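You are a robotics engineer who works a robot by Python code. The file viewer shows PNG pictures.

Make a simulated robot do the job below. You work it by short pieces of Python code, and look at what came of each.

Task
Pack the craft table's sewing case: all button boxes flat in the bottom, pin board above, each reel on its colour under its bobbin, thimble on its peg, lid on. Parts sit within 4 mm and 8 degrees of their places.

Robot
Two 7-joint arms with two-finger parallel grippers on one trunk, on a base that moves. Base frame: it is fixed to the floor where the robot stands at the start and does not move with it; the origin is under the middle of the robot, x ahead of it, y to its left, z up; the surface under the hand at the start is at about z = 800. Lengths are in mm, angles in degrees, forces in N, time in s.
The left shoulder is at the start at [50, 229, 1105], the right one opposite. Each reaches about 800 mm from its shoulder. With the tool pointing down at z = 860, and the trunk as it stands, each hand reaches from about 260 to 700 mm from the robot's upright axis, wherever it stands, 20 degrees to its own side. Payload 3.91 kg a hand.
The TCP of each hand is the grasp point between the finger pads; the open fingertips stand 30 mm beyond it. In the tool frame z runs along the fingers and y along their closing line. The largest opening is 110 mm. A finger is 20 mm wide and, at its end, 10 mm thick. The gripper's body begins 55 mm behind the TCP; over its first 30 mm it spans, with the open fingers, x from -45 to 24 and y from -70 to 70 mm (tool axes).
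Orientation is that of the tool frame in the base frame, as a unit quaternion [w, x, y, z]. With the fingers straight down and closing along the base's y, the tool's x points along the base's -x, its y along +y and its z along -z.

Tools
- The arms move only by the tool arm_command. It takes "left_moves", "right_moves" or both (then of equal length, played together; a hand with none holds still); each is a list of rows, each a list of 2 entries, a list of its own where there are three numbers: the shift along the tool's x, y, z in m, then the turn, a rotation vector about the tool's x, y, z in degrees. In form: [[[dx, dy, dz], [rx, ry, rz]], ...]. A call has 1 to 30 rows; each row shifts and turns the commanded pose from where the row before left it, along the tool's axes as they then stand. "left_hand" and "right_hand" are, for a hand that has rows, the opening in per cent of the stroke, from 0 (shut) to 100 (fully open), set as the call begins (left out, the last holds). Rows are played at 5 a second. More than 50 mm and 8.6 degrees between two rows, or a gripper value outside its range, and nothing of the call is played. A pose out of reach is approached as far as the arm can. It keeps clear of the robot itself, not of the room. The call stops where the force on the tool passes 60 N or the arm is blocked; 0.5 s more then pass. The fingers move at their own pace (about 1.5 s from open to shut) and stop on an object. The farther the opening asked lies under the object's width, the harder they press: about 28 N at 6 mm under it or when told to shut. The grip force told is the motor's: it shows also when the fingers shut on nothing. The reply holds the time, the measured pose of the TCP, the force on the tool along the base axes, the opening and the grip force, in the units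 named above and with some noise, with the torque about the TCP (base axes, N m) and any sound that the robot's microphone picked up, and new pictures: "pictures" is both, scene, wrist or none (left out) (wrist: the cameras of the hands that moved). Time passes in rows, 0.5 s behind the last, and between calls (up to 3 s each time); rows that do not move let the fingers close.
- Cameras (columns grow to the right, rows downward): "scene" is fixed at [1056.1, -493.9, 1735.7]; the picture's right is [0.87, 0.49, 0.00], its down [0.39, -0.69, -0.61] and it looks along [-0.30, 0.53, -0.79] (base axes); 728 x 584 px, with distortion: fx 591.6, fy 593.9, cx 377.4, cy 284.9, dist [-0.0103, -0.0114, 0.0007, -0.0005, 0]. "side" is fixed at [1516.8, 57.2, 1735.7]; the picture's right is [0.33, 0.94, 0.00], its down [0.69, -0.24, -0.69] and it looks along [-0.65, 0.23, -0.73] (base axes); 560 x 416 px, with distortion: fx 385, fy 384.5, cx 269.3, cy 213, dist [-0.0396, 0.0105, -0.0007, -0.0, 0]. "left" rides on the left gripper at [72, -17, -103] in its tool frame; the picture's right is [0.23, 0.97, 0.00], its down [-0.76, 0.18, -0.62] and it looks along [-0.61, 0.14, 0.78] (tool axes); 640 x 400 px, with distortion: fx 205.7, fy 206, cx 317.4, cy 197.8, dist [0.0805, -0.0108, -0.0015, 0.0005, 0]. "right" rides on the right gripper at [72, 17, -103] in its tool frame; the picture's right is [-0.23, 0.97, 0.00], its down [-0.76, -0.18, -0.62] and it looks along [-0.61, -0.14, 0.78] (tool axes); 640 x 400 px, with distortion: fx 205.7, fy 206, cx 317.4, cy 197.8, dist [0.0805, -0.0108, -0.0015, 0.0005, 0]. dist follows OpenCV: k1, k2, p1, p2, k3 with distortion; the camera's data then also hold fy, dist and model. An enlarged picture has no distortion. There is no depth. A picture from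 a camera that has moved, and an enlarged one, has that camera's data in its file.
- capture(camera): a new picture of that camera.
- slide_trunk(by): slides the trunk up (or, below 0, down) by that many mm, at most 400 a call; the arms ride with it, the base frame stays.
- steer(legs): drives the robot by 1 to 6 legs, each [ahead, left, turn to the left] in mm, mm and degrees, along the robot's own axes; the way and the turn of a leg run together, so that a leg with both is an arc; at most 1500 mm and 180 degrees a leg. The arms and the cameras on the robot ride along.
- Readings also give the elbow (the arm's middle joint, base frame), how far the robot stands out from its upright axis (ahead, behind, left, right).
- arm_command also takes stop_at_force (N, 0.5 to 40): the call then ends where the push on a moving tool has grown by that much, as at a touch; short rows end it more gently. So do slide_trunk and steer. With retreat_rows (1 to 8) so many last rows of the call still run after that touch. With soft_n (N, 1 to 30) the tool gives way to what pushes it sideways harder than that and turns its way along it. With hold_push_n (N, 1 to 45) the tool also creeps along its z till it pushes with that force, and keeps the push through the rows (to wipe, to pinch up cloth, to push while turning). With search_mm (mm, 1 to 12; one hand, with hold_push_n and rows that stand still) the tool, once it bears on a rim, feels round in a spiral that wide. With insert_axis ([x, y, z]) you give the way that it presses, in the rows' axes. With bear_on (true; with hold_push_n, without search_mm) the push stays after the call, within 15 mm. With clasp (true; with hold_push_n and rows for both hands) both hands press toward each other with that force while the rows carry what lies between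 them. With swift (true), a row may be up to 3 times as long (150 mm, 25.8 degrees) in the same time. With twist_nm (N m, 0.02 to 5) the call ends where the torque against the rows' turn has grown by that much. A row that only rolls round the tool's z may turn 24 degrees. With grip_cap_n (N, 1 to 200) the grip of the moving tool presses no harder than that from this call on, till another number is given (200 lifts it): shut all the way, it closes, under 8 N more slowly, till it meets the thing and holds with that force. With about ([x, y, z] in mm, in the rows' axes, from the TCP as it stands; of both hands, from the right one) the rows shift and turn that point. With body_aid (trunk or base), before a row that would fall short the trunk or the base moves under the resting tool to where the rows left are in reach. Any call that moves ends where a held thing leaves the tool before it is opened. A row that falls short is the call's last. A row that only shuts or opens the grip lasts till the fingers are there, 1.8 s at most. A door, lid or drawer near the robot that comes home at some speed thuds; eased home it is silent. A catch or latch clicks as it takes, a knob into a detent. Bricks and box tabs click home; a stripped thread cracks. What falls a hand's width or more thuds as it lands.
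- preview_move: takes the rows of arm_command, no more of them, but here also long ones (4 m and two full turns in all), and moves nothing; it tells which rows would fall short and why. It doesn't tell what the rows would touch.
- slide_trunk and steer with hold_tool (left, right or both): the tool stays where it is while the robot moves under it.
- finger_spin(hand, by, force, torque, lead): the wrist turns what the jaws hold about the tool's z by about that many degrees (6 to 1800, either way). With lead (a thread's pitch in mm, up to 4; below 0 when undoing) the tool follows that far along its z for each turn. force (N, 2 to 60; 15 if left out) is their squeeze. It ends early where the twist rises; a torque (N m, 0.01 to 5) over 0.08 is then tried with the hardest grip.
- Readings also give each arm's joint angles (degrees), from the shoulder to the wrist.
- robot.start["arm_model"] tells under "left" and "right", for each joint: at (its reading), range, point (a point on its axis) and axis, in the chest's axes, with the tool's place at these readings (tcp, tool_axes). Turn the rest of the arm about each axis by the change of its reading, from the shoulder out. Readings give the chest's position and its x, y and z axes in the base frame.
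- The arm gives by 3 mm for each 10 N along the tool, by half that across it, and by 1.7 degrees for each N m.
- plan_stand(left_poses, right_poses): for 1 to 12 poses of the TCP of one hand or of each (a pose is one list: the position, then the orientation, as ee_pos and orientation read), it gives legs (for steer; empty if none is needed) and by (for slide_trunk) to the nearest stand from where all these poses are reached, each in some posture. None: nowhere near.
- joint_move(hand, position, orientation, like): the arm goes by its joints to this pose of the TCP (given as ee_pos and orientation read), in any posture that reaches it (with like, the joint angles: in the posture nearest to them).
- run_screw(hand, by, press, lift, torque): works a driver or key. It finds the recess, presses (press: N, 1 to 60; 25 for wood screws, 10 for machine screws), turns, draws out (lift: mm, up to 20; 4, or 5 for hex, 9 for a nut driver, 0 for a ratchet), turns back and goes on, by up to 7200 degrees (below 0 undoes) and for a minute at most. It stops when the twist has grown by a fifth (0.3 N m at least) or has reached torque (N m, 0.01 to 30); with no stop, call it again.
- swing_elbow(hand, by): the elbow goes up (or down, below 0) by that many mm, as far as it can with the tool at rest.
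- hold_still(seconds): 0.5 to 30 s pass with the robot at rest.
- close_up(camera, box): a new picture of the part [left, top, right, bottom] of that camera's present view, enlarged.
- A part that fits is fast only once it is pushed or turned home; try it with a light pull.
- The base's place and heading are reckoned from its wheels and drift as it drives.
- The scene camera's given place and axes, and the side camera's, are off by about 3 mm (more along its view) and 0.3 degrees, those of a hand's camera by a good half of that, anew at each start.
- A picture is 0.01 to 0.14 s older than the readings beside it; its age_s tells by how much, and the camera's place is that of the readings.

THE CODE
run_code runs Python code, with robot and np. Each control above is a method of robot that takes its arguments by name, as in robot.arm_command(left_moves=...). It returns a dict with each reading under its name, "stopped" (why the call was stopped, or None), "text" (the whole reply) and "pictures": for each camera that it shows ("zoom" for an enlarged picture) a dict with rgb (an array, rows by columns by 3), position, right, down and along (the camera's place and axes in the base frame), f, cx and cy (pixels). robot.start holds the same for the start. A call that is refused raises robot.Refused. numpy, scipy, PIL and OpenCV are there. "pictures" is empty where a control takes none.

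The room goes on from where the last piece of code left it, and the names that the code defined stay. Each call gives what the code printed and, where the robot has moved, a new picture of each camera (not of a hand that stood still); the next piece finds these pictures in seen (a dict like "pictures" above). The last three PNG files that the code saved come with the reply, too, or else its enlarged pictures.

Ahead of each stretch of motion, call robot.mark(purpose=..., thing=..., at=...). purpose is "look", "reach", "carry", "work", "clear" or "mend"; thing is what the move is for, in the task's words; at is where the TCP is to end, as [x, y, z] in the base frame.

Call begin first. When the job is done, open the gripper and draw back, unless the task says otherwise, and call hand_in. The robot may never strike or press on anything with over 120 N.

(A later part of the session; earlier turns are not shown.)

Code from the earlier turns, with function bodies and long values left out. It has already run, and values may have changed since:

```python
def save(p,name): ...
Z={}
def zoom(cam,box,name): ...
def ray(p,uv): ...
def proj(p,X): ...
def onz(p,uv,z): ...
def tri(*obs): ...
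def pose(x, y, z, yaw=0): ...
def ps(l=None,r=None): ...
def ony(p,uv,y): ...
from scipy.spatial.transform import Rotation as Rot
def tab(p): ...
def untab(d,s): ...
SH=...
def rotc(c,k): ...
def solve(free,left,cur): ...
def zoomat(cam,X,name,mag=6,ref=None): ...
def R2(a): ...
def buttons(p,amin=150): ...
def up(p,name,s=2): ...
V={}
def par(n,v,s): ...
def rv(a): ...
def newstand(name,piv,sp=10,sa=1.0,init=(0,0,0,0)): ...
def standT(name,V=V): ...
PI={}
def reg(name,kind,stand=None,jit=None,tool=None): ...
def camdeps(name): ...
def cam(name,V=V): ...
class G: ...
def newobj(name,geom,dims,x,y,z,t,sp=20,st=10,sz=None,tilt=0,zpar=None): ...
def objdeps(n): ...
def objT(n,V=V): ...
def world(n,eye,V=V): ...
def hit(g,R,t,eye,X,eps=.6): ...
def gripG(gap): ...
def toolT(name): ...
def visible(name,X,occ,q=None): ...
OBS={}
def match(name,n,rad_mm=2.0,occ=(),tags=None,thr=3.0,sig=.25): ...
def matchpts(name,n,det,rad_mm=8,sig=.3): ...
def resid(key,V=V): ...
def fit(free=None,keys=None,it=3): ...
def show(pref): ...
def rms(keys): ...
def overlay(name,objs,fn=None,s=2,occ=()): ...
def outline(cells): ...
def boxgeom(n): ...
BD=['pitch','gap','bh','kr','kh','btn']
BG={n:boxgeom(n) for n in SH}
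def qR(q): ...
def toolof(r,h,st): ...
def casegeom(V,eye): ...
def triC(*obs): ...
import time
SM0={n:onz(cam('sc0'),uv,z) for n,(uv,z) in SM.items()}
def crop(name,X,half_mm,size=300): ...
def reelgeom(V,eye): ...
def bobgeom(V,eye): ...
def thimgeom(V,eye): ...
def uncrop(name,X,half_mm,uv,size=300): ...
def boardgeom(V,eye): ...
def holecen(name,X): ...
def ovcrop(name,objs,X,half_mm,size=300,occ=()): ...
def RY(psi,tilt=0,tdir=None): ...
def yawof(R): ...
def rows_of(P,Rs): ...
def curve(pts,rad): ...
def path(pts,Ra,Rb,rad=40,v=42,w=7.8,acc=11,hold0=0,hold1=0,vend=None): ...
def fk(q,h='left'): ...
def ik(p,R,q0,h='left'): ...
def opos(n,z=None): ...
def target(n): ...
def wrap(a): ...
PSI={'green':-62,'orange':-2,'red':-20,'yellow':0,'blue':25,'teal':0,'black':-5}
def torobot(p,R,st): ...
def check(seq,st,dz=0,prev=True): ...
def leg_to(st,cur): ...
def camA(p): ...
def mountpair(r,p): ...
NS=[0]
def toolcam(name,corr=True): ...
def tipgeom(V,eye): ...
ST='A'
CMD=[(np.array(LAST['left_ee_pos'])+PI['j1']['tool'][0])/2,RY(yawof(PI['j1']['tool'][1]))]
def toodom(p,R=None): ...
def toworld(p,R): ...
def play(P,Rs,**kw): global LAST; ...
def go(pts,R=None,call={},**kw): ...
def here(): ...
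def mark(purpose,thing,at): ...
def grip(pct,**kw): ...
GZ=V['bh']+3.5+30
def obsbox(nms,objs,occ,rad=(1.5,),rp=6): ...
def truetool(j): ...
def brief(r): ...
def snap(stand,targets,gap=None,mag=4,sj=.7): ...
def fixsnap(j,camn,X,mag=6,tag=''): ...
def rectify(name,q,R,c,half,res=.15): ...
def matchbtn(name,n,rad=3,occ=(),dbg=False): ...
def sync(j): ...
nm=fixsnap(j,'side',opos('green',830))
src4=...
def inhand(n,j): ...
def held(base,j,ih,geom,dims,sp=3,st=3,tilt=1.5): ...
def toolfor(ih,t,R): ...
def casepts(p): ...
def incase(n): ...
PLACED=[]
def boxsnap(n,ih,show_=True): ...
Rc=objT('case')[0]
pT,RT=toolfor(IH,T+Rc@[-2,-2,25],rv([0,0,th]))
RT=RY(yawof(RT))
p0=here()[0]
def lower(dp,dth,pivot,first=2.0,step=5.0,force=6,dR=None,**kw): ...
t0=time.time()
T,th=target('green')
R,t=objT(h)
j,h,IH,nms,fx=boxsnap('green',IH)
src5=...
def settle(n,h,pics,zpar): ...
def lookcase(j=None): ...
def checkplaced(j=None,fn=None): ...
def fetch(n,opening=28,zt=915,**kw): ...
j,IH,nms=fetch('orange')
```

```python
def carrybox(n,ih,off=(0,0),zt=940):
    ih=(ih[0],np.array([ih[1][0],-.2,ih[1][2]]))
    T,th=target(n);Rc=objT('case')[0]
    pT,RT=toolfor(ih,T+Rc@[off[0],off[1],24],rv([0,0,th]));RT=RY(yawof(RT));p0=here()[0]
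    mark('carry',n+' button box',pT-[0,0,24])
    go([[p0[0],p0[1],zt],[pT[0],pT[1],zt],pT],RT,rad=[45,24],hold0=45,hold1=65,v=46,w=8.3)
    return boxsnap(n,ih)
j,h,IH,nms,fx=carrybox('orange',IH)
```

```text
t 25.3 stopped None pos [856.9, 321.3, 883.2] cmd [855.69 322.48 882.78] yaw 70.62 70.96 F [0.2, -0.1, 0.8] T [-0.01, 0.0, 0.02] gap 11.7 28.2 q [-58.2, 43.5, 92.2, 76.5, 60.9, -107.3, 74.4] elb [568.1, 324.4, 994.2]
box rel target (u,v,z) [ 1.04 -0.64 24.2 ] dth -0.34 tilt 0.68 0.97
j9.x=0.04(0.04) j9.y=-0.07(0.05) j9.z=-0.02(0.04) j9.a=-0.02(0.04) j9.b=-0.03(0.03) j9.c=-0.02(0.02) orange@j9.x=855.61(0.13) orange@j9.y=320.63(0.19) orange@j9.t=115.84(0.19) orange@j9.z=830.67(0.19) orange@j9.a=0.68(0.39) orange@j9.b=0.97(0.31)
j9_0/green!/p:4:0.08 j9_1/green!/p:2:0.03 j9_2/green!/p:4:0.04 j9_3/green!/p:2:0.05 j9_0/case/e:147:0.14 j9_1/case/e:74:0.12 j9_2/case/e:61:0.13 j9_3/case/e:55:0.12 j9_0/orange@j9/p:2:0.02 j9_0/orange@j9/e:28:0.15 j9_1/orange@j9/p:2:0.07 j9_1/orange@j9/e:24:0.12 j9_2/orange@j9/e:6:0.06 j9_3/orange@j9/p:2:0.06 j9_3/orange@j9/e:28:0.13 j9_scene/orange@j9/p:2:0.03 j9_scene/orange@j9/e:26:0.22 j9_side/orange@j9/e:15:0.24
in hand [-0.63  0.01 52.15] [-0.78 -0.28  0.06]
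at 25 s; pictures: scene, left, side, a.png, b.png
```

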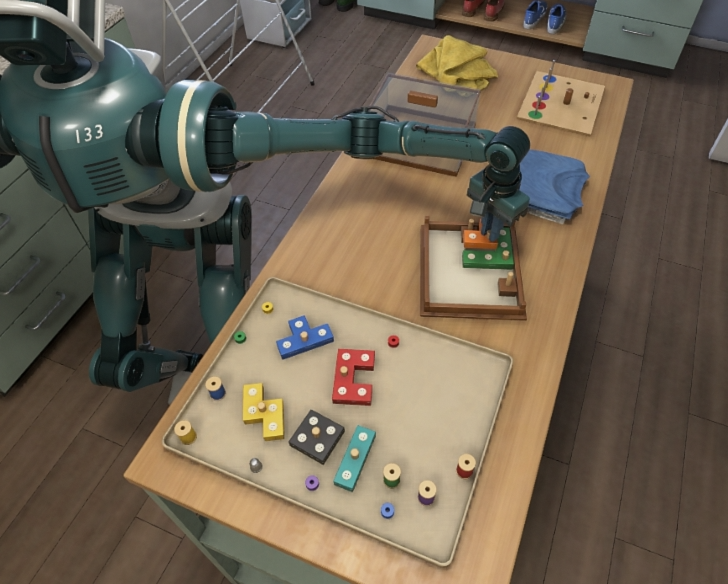

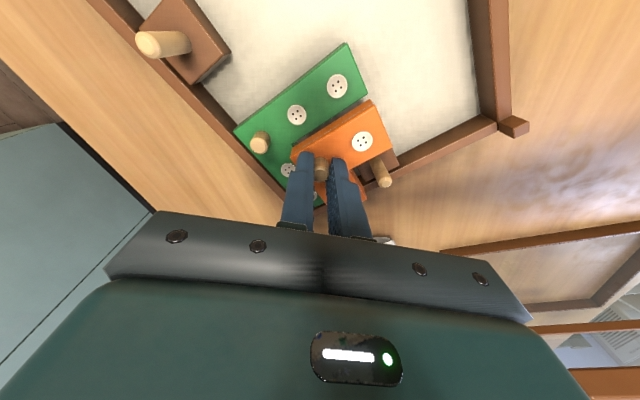

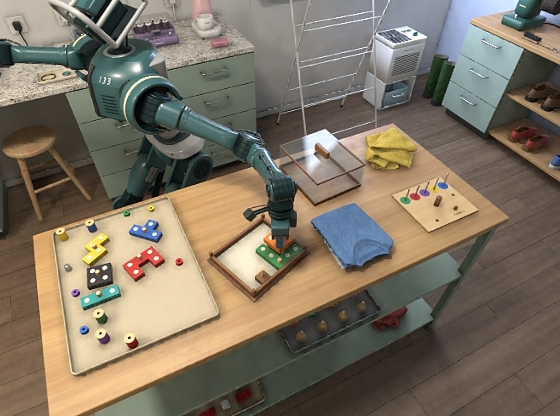

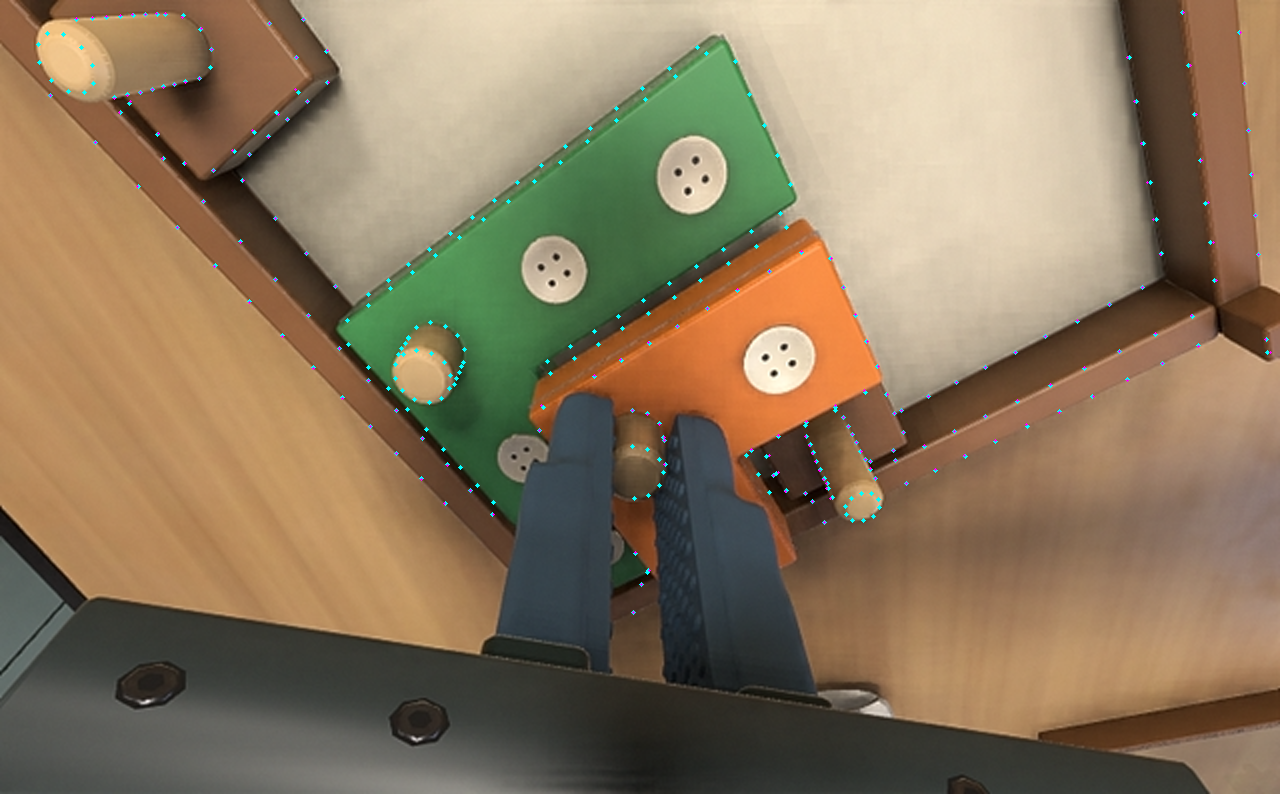

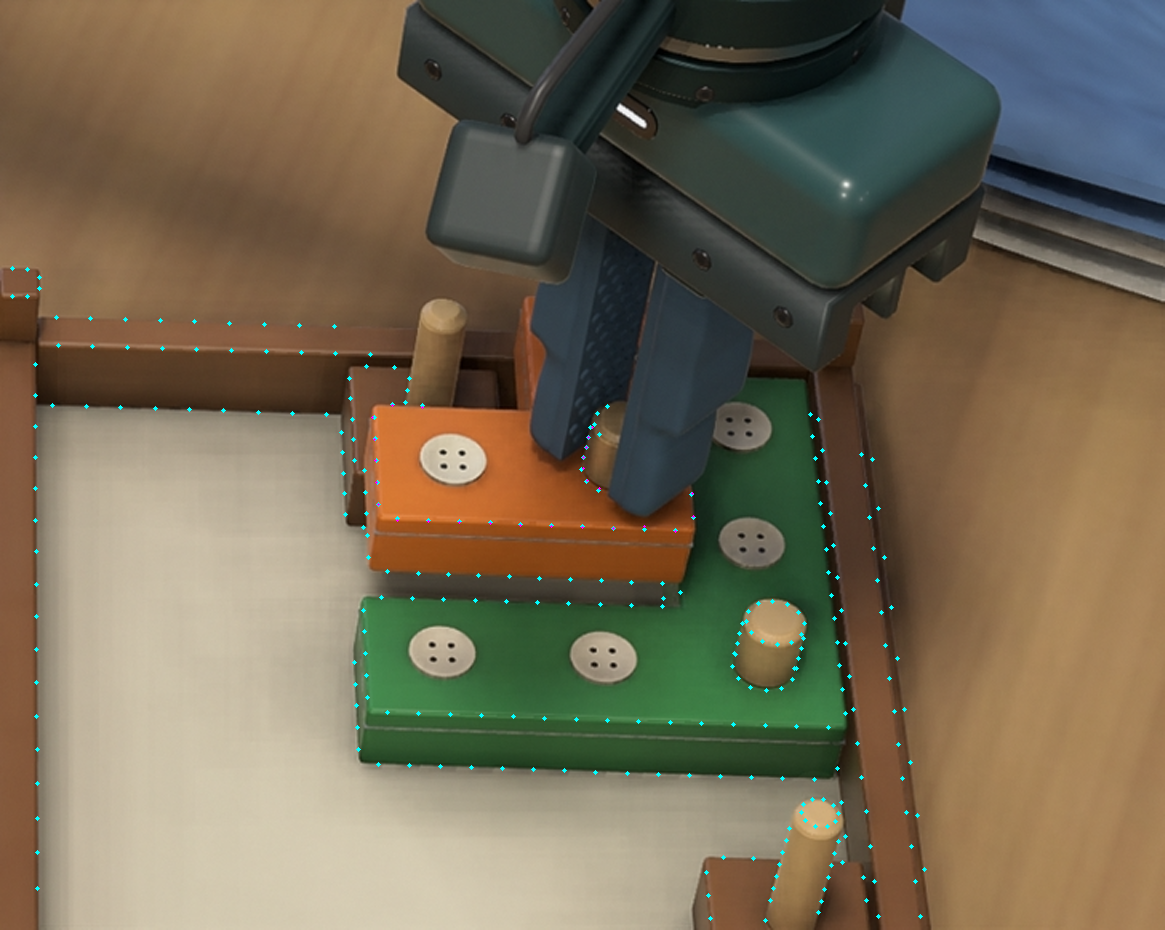

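```python
def seat(n,j,h,IH,off=(0,0),dth0=0):
    T,th=target(n);Rc=objT('case')[0];T=T+Rc@[off[0],off[1],0];R,t=objT(h);m=t+R@[0,0,12]-[0,0,12];sync(j)
    r=lower(T-m+[0,0,-.4],wrap(th+dth0-V[h+'.t']),m)
    out=boxsnap(n,IH);R,t=objT(out[1]);e=t-T
    return out,(r['stopped'] is None and abs(e[2])<1.0 and np.hypot(*e[:2])<1.6) 
def nextbox(n,j,h,nxt):
    sync(j);mark('clear',n+' button box',here()[0]+[0,0,40]);grip(26);settle(n,h,None,'zin')
    j,IH,nms=fetch(nxt);checkplaced(j,'b');overlay(nms[0],[nxt],'a')
    if abs(IH[1][1])<2 and abs(IH[1][0])<3 and abs(IH[1][2]-GZ)<2: grip(0)
    else: print('NOT GRIPPED')
    return j,IH,nms
(j,h,IH,nms,fx),ok=seat('orange',j,h,IH,(.1,.1));print(ok)
if ok: j,IH,nms=nextbox('orange',j,h,'red')
```

```text
sync [ 1.78 -0.11  0.45] [ 0.18  0.1  -0.28]
t 27.1 stopped None pos [857.2, 321.5, 860.4] cmd [856.1  322.76 858.63] yaw 71.04 71.02 F [-0.9, -1.0, 0.9] T [-0.02, -0.07, -0.01] gap 11.7 27.6 q [-56.1, 42.2, 89.0, 76.1, 59.7, -104.7, 74.5] elb [563.0, 322.2, 984.6]
box rel target (u,v,z) [-0.1  -0.43  0.11] dth 0.26 tilt 0.28 0.73
j10.x=1.01(0.03) j10.y=-0.33(0.04) j10.z=0.26(0.04) j10.a=-0.18(0.05) j10.b=-0.01(0.03) j10.c=-0.03(0.02) orange@j10.x=854.49(0.14) orange@j10.y=320.32(0.18) orange@j10.t=116.44(0.20) orange@j10.z=806.58(0.20) orange@j10.a=0.28(0.40) orange@j10.b=0.73(0.32)
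j10_0/green!/p:4:0.20 j10_1/green!/p:2:0.16 j10_2/green!/p:4:0.14 j10_3/green!/p:2:0.15 j10_0/case/e:131:0.12 j10_1/case/e:56:0.09 j10_2/case/e:47:0.14 j10_3/case/e:52:0.10 j10_0/orange@j10/p:2:0.02 j10_0/orange@j10/e:29:0.14 j10_1/orange@j10/p:2:0.05 j10_1/orange@j10/e:26:0.13 j10_2/orange@j10/e:6:0.10 j10_3/orange@j10/p:2:0.04 j10_3/orange@j10/e:29:0.13 j10_scene/orange@j10/p:2:0.05 j10_scene/orange@j10/e:25:0.16 j10_side/orange@j10/e:16:0.14
in hand [-0.74  0.03 52.37] [ 0.34  0.17 -0.08]
True
sync [ 0.26 -0.72  0.73] [-0.12  0.03  0.18]
t 27.6 stopped None pos [857.1, 321.5, 860.3] cmd [856.35 322.05 859.36] yaw 71.04 71.2 F [-1.0, 0.2, -0.1] T [0.02, -0.04, 0.0] gap 28.8 0.1 q [-56.1, 42.2, 89.0, 76.2, 59.7, -104.7, 74.5] elb [562.3, 323.8, 982.1]
t 31.8 stopped None pos [752.2, -73.7, 855.6] cmd [751.95 -74.11 855.03] yaw -19.92 -19.96 F [-0.5, -0.1, -0.1] T [0.0, -0.04, -0.01] gap 28.8 0.0 q [-47.9, 75.2, 44.8, 113.5, 79.5, -90.3, 61.7] elb [688.1, 219.5, 1046.1]
j11_0/red/p:6:0.08 j11_0/black/p:4:0.01 j11_1/red/p:4:0.02 j11_0/red/e:47:0.21 j11_1/red/e:38:0.23
sync [-0.31  1.22 -0.48] [-0.03  0.21  0.23]
knob in tool [-0.88 -0.95 50.59]
k12sceneA/green!/p:8:0.02 k12sceneA/orange!/p:4:0.01 k12sceneB/green!/p:6:0.03 k12sceneB/orange!/p:2:0.03 k12side/green!/p:8:0.02 k12side/orange!/p:4:0.01
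green! [ 0.33  0.14 -0.1 ] -0.03
orange! [ 0.21 -0.5  -0.1 ] 0.18
t 32.6 stopped None pos [752.1, -73.7, 855.7] cmd [751.63 -72.89 854.55] yaw -19.92 -19.73 F [-0.3, -0.4, -0.5] T [0.01, -0.03, -0.01] gap 11.5 27.9 q [-47.9, 75.2, 44.8, 113.6, 79.5, -90.3, 61.7] elb [688.1, 219.5, 1046.1]
at 33 s; pictures: scene, left, side, b.png, a.png
```

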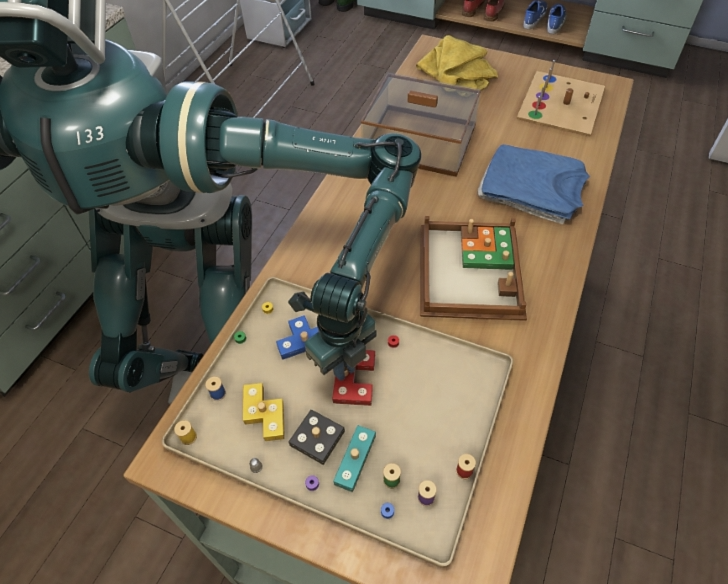

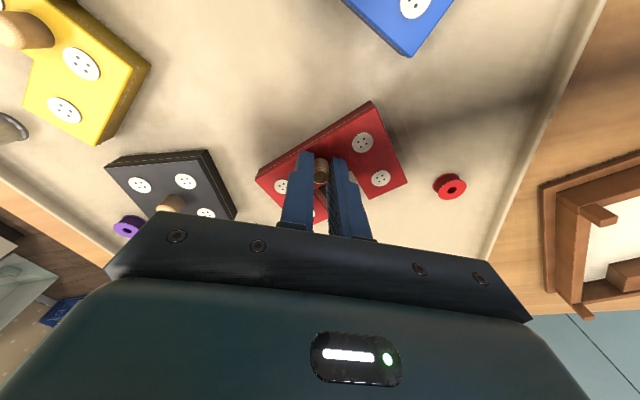

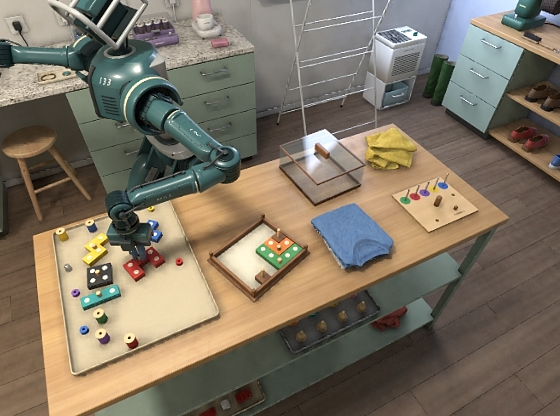

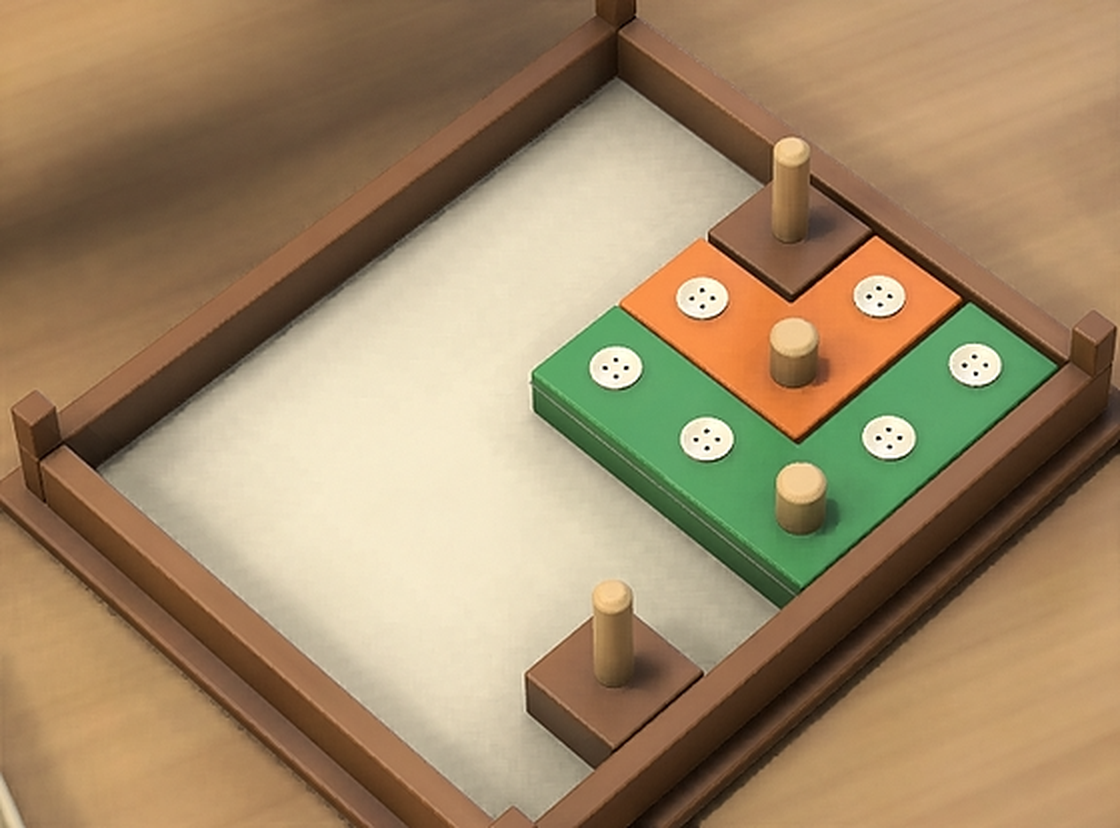

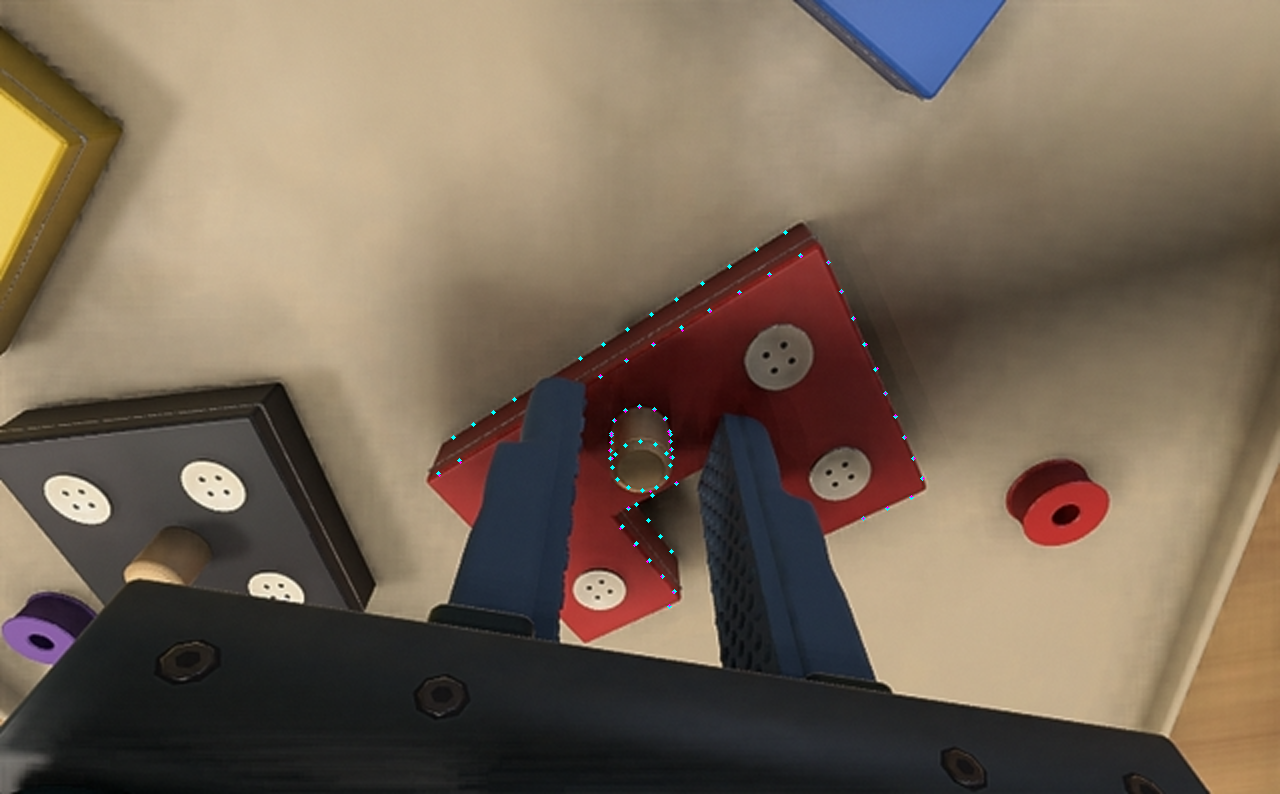

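```python
j,h,IH,nms,fx=carrybox('red',IH,off=(-1.2,1.2))
```

```text
t 35.9 stopped None pos [901.7, 230.7, 882.3] cmd [899.28 232.69 881.48] yaw -18.89 -18.8 F [0.0, 0.3, -0.3] T [-0.04, 0.06, -0.01] gap 11.5 27.5 q [-54.8, 53.8, 82.1, 75.5, 64.4, -104.8, -2.7] elb [617.0, 295.3, 1005.9]
box rel target (u,v,z) [ 0.14 -0.9  25.05] dth -0.11 tilt 0.1 0.29
j13.x=0.38(0.07) j13.y=0.39(0.06) j13.z=-0.14(0.06) j13.a=0.02(0.04) j13.b=-0.09(0.06) j13.c=-0.10(0.03) red@j13.x=899.96(0.06) red@j13.y=228.35(0.05) red@j13.t=26.07(0.04) red@j13.z=831.53(0.08) red@j13.a=0.10(0.08) red@j13.b=0.29(0.15)
j13_0/green!/p:6:0.05 j13_1/green!/p:4:0.01 j13_3/green!/p:2:0.01 j13_0/case/e:58:0.12 j13_1/case/e:18:0.15 j13_2/case/e:32:0.15 j13_3/case/e:23:0.12 j13_0/red@j13/p:4:0.07 j13_0/red@j13/e:37:0.24 j13_1/red@j13/p:4:0.03 j13_1/red@j13/e:24:0.34 j13_2/red@j13/e:6:0.38 j13_3/red@j13/p:4:0.02 j13_3/red@j13/e:37:0.36 j13_scene/red@j13/p:4:0.05 j13_scene/red@j13/e:34:0.18 j13_side/red@j13/p:6:0.05 j13_side/red@j13/e:48:0.18
in hand [-0.93 -0.2  50.45] [0.16 0.36 0.09]
at 36 s; pictures: scene, left, side, a.png, b.png
```

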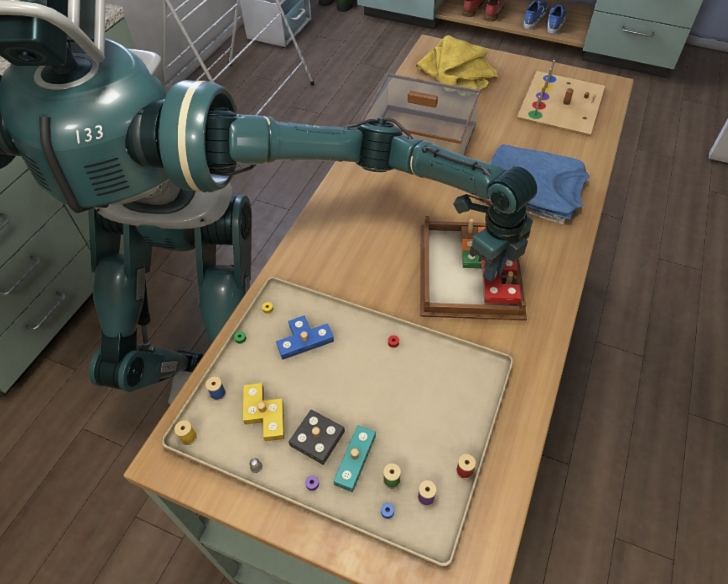

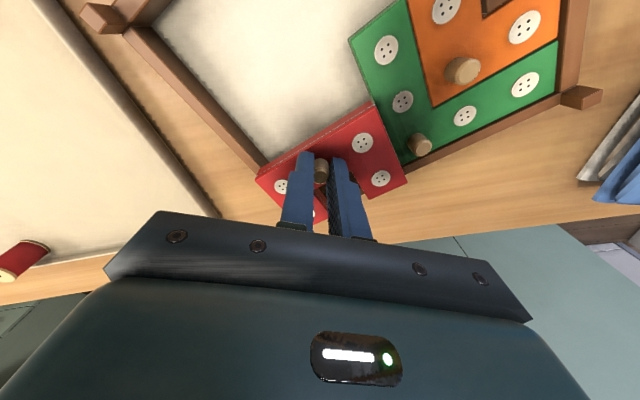

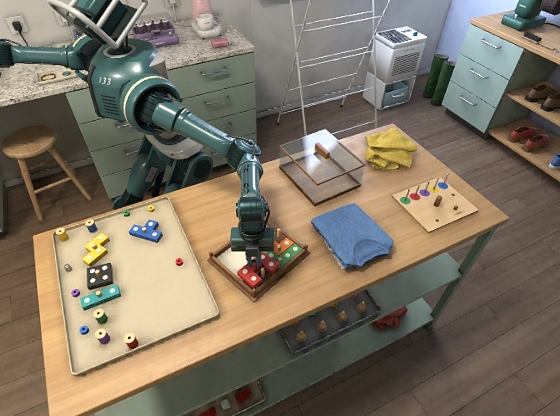

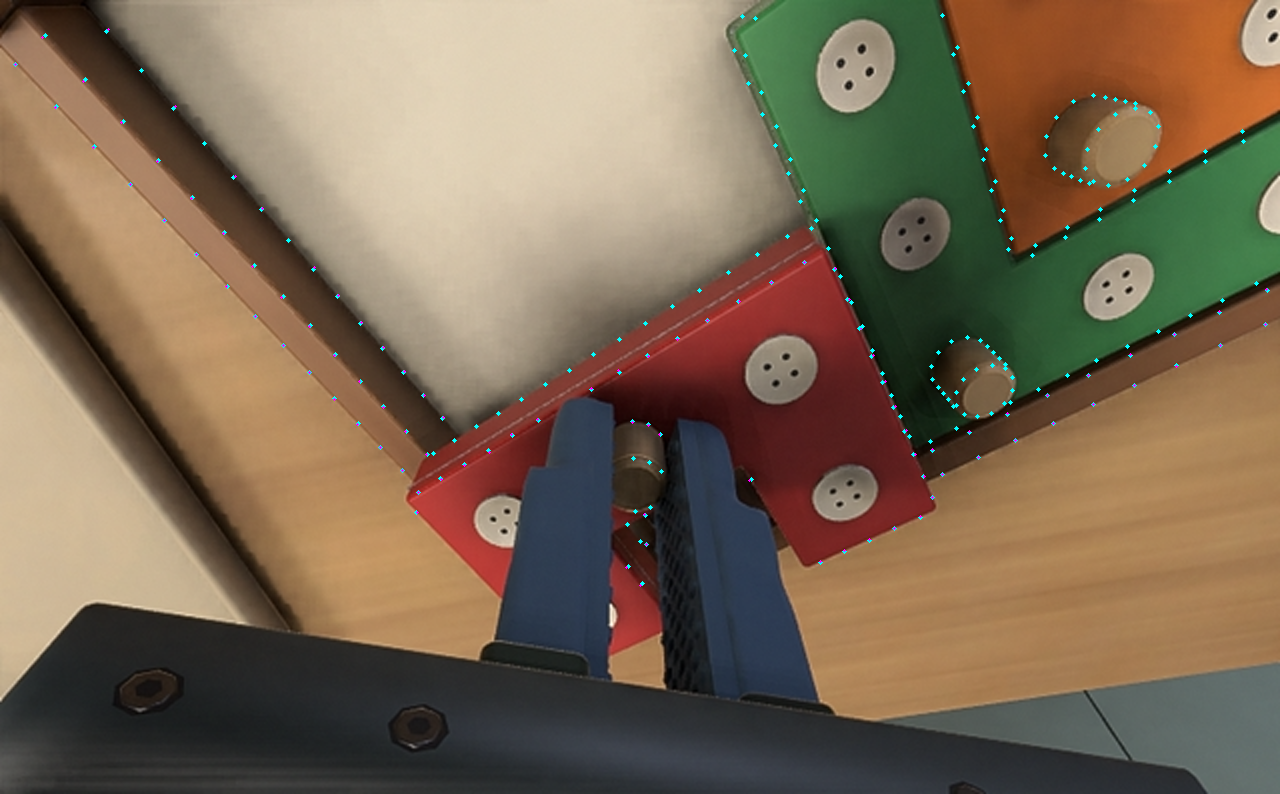

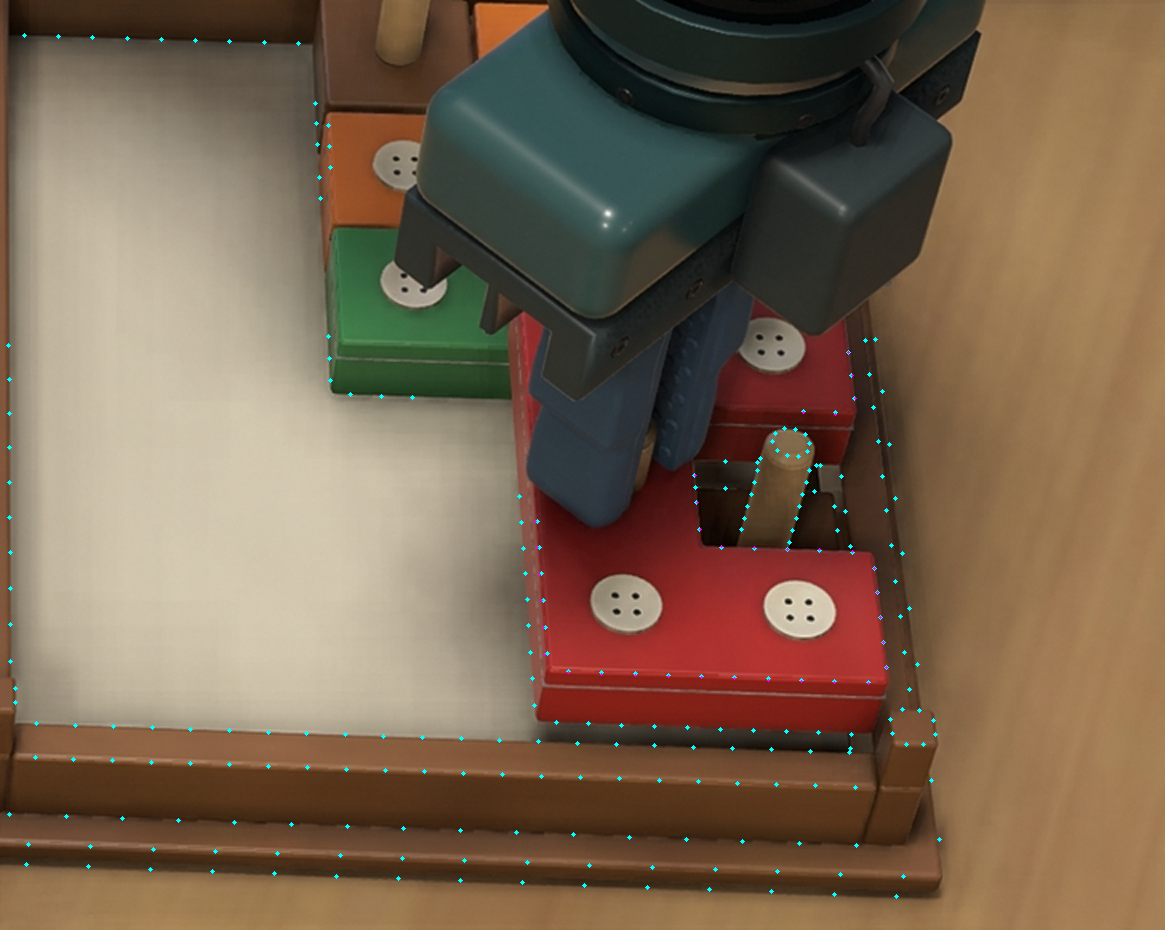

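```python
(j,h,IH,nms,fx),ok=seat('red',j,h,IH,(.1,0));print(ok)
if ok: j,IH,nms=nextbox('red',j,h,'yellow')
```

```text
sync [ 1.98 -1.4   0.91] [ 0.09  0.11 -0.02]
t 37.7 stopped None pos [901.3, 231.8, 858.5] cmd [900.77 232.1  856.94] yaw -18.89 -18.72 F [0.3, -0.4, 2.1] T [-0.01, 0.05, -0.03] gap 11.5 27.7 q [-53.1, 52.6, 78.3, 74.8, 63.8, -101.5, -3.1] elb [612.3, 296.2, 997.3]
box rel target (u,v,z) [ 0.42 -0.49  0.12] dth -0.13 tilt -0.2 0.14
j14.x=0.63(0.06) j14.y=0.33(0.05) j14.z=0.23(0.05) j14.a=-0.02(0.04) j14.b=0.07(0.06) j14.c=-0.04(0.03) red@j14.x=900.02(0.06) red@j14.y=228.85(0.04) red@j14.t=26.05(0.04) red@j14.z=806.59(0.08) red@j14.a=-0.20(0.08) red@j14.b=0.14(0.15)
j14_0/green!/p:6:0.04 j14_1/green!/p:4:0.01 j14_0/case/e:59:0.13 j14_1/case/e:17:0.11 j14_2/case/e:23:0.13 j14_3/case/e:26:0.13 j14_0/red@j14/p:4:0.10 j14_0/red@j14/e:36:0.15 j14_1/red@j14/p:4:0.03 j14_1/red@j14/e:25:0.34 j14_2/red@j14/e:6:0.36 j14_3/red@j14/p:4:0.03 j14_3/red@j14/e:37:0.36 j14_scene/red@j14/p:4:0.02 j14_scene/red@j14/e:31:0.19 j14_side/red@j14/p:6:0.02 j14_side/red@j14/e:43:0.34
in hand [-1.02 -0.22 50.45] [ 0.19 -0.16  0.02]
True
sync [ 0.43 -0.2   0.51] [-0.07 -0.06 -0.11]
t 38.3 stopped None pos [901.2, 231.7, 858.0] cmd [901.2  231.9  857.45] yaw -18.89 -18.83 F [0.3, 0.8, -0.9] T [-0.02, 0.0, 0.03] gap 28.6 0.0 q [-53.1, 52.6, 78.2, 74.8, 63.8, -101.5, -3.1] elb [612.3, 296.2, 997.3]
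t 42.4 stopped None pos [665.1, -200.6, 852.8] cmd [ 666.13 -199.02  855.03] yaw -0.11 0.04 F [-0.3, 0.1, 0.2] T [-0.01, -0.02, -0.01] gap 28.6 0.2 q [-52.8, 114.2, 32.0, 112.6, 95.0, -63.3, 106.9] elb [725.4, 63.4, 1173.8]
j15_0/blue/p:2:0.03 j15_0/yellow/p:2:0.04 j15_1/yellow/p:2:0.09 j15_0/yellow/e:41:0.14 j15_1/yellow/e:36:0.16
sync [-1.69 -0.38 -2.1 ] [-0.09 -0.26 -0.07]
knob in tool [-1.47  0.46 48.98]
k16sceneA/green!/p:8:0.03 k16sceneA/orange!/p:4:0.02 k16sceneA/red!/p:4:0.03 k16sceneB/green!/p:6:0.02 k16sceneB/orange!/p:2:0.02 k16sceneB/red!/p:8:0.03 k16side/green!/p:8:0.02 k16side/orange!/p:4:0.03 k16side/red!/p:8:0.02
green! [ 0.33  0.12 -0.07] -0.03
orange! [ 0.21 -0.52 -0.07] 0.18
red! [ 0.5  -0.45 -0.07] -0.11
NOT GRIPPED
at 42 s; pictures: scene, left, side, b.png, a.png
```

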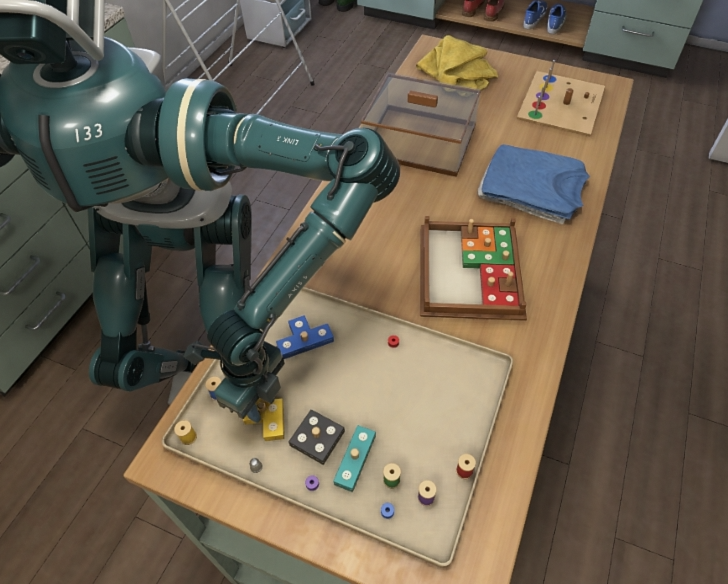

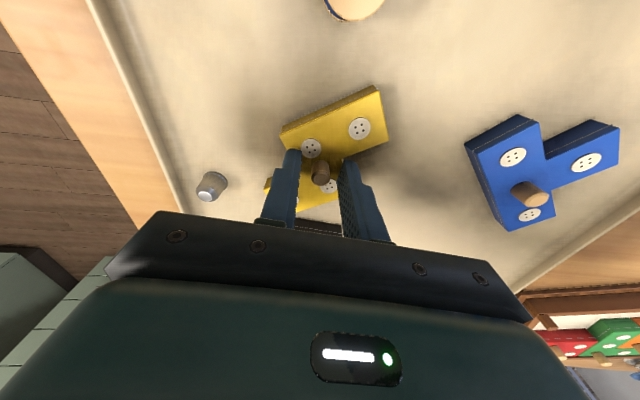

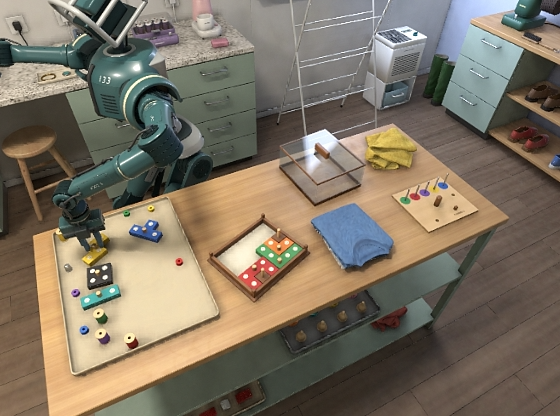

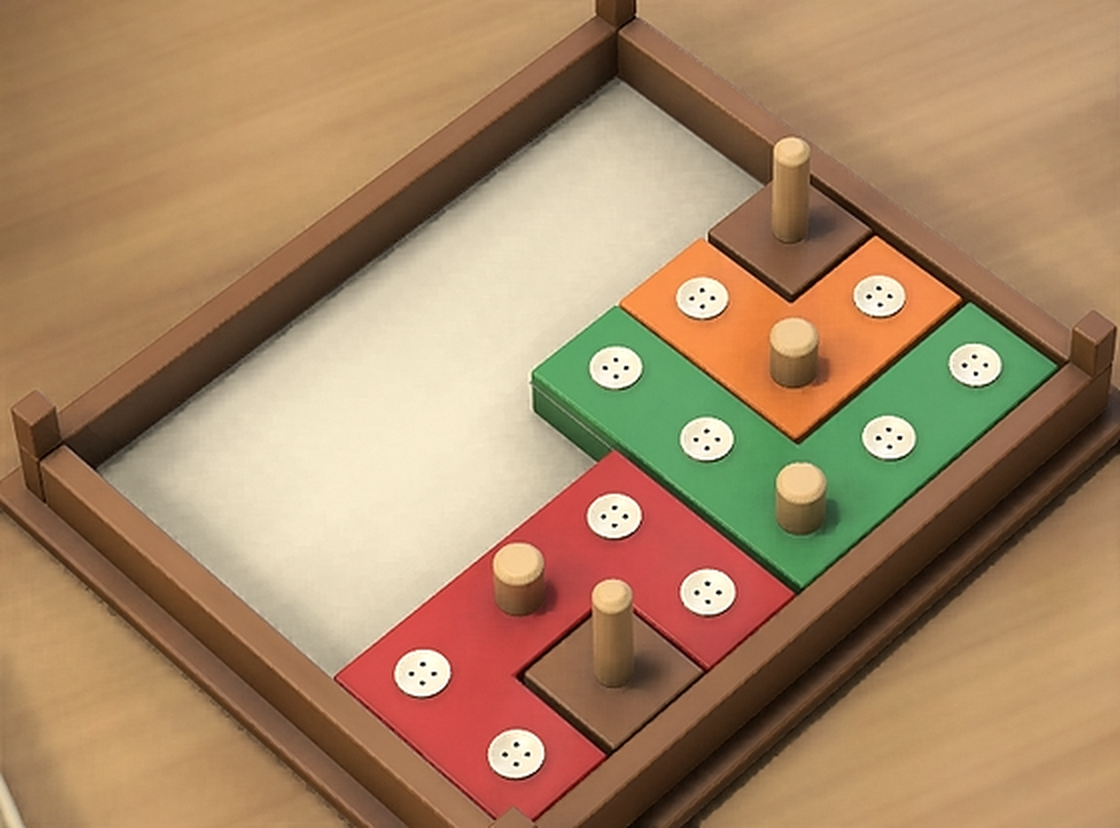

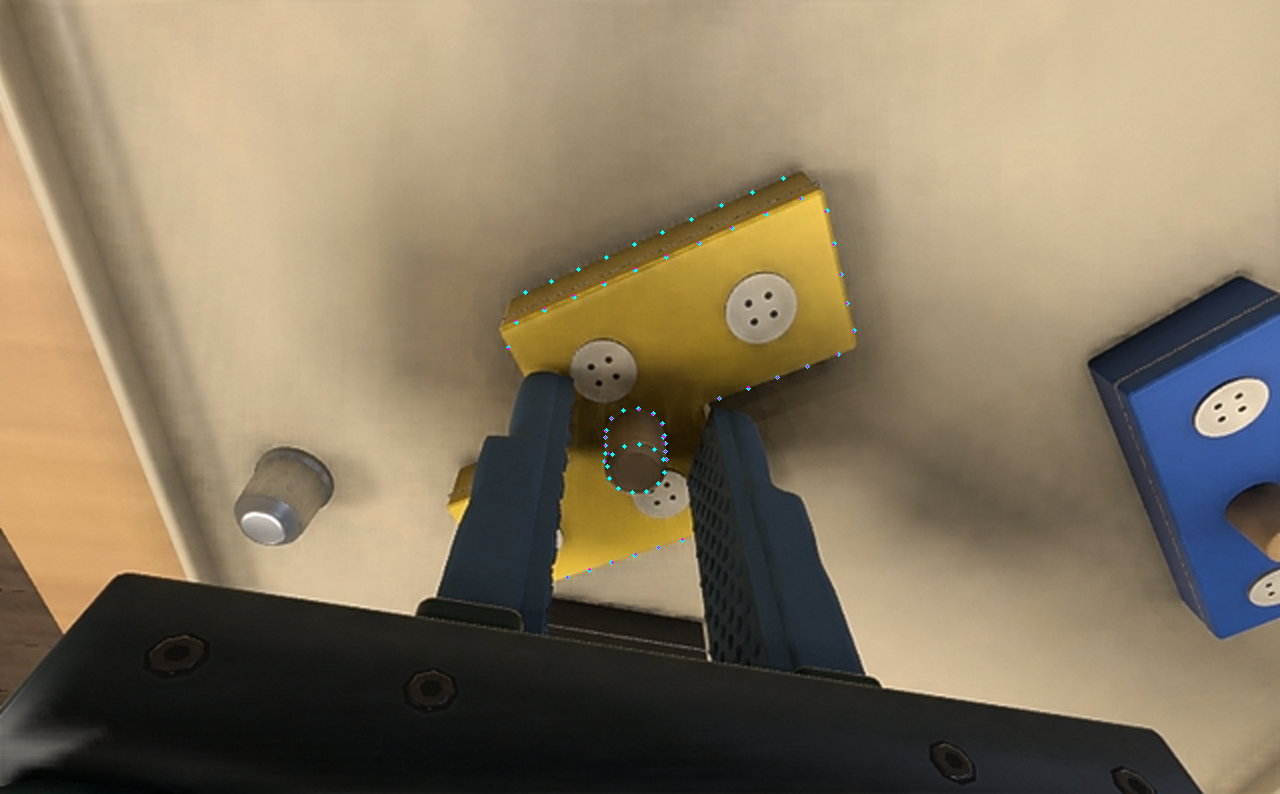

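```python
CMD[1]=rv([.14,.20,.05])@CMD[1]   # back to the orientation that the rows really add up to
def sync(j):
    p,R=truetool(j);c=here();print('sync',p-c[0],np.degrees(Rot.from_matrix(R@c[1].T).as_rotvec()));CMD[0]=toodom(p)
grip(0)
def carrybox(n,ih,off=(0,0),zt=940,bias=(.8,-.7,-.2)):
    ih=(ih[0],np.array([ih[1][0],-.2,ih[1][2]]))
    T,th=target(n);Rc=objT('case')[0]
    pT,RT=toolfor(ih,T+Rc@[off[0],off[1],24],rv([0,0,th]));RT=RY(yawof(RT));p0=here()[0]
    mark('carry',n+' button box',pT-[0,0,24]);pT=pT-bias
    go([[p0[0],p0[1],zt],[pT[0],pT[1],zt],pT],RT,rad=[45,24],hold0=45,hold1=65,v=46,w=8.3)
    return boxsnap(n,ih)
j,h,IH,nms,fx=carrybox('yellow',IH,zt=935)
```

```text
t 42.9 stopped None pos [665.1, -200.6, 852.8] cmd [ 664.44 -199.39  852.93] yaw -0.11 0.02 F [-0.3, 0.5, 0.4] T [0.03, 0.0, 0.0] gap 11.9 27.7 q [-52.8, 114.2, 32.0, 112.6, 95.0, -63.3, 106.9] elb [725.4, 63.4, 1173.8]
t 46.8 stopped None pos [837.8, 241.3, 881.0] cmd [838.21 240.88 880.06] yaw -9.76 -9.71 F [-0.5, 0.1, -0.1] T [-0.01, -0.02, 0.02] gap 11.5 27.7 q [-59.8, 42.2, 85.3, 92.3, 67.8, -106.0, 11.3] elb [559.6, 327.1, 994.3]
box rel target (u,v,z) [ 1.36  1.51 25.38] dth 0.19 tilt 0.42 -0.27
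j17.x=0.60(0.05) j17.y=0.35(0.05) j17.z=0.52(0.04) j17.a=0.03(0.03) j17.b=0.01(0.04) j17.c=0.02(0.02) yellow@j17.x=839.16(0.10) yellow@j17.y=239.08(0.07) yellow@j17.t=26.36(0.07) yellow@j17.z=831.85(0.08) yellow@j17.a=0.42(0.19) yellow@j17.b=-0.27(0.22)
j17_0/green!/p:6:0.06 j17_0/orange!/p:4:0.07 j17_1/green!/p:2:0.02 j17_1/orange!/p:4:0.02 j17_3/green!/p:2:0.02 j17_3/orange!/p:2:0.02 j17_0/case/e:164:0.14 j17_1/case/e:72:0.10 j17_2/case/e:44:0.24 j17_3/case/e:16:0.31 j17_0/yellow@j17/p:2:0.02 j17_0/yellow@j17/e:29:0.24 j17_1/yellow@j17/p:2:0.04 j17_1/yellow@j17/e:21:0.16 j17_2/yellow@j17/e:10:0.16 j17_3/yellow@j17/p:2:0.04 j17_3/yellow@j17/e:29:0.16 j17_scene/yellow@j17/p:4:0.09 j17_scene/yellow@j17/e:28:0.20 j17_side/yellow@j17/p:4:0.03 j17_side/yellow@j17/e:34:0.12
in hand [-1.64 -0.01 48.96] [-0.47 -0.05 -0.09]
at 47 s; pictures: scene, left, side, a.png, b.png
```

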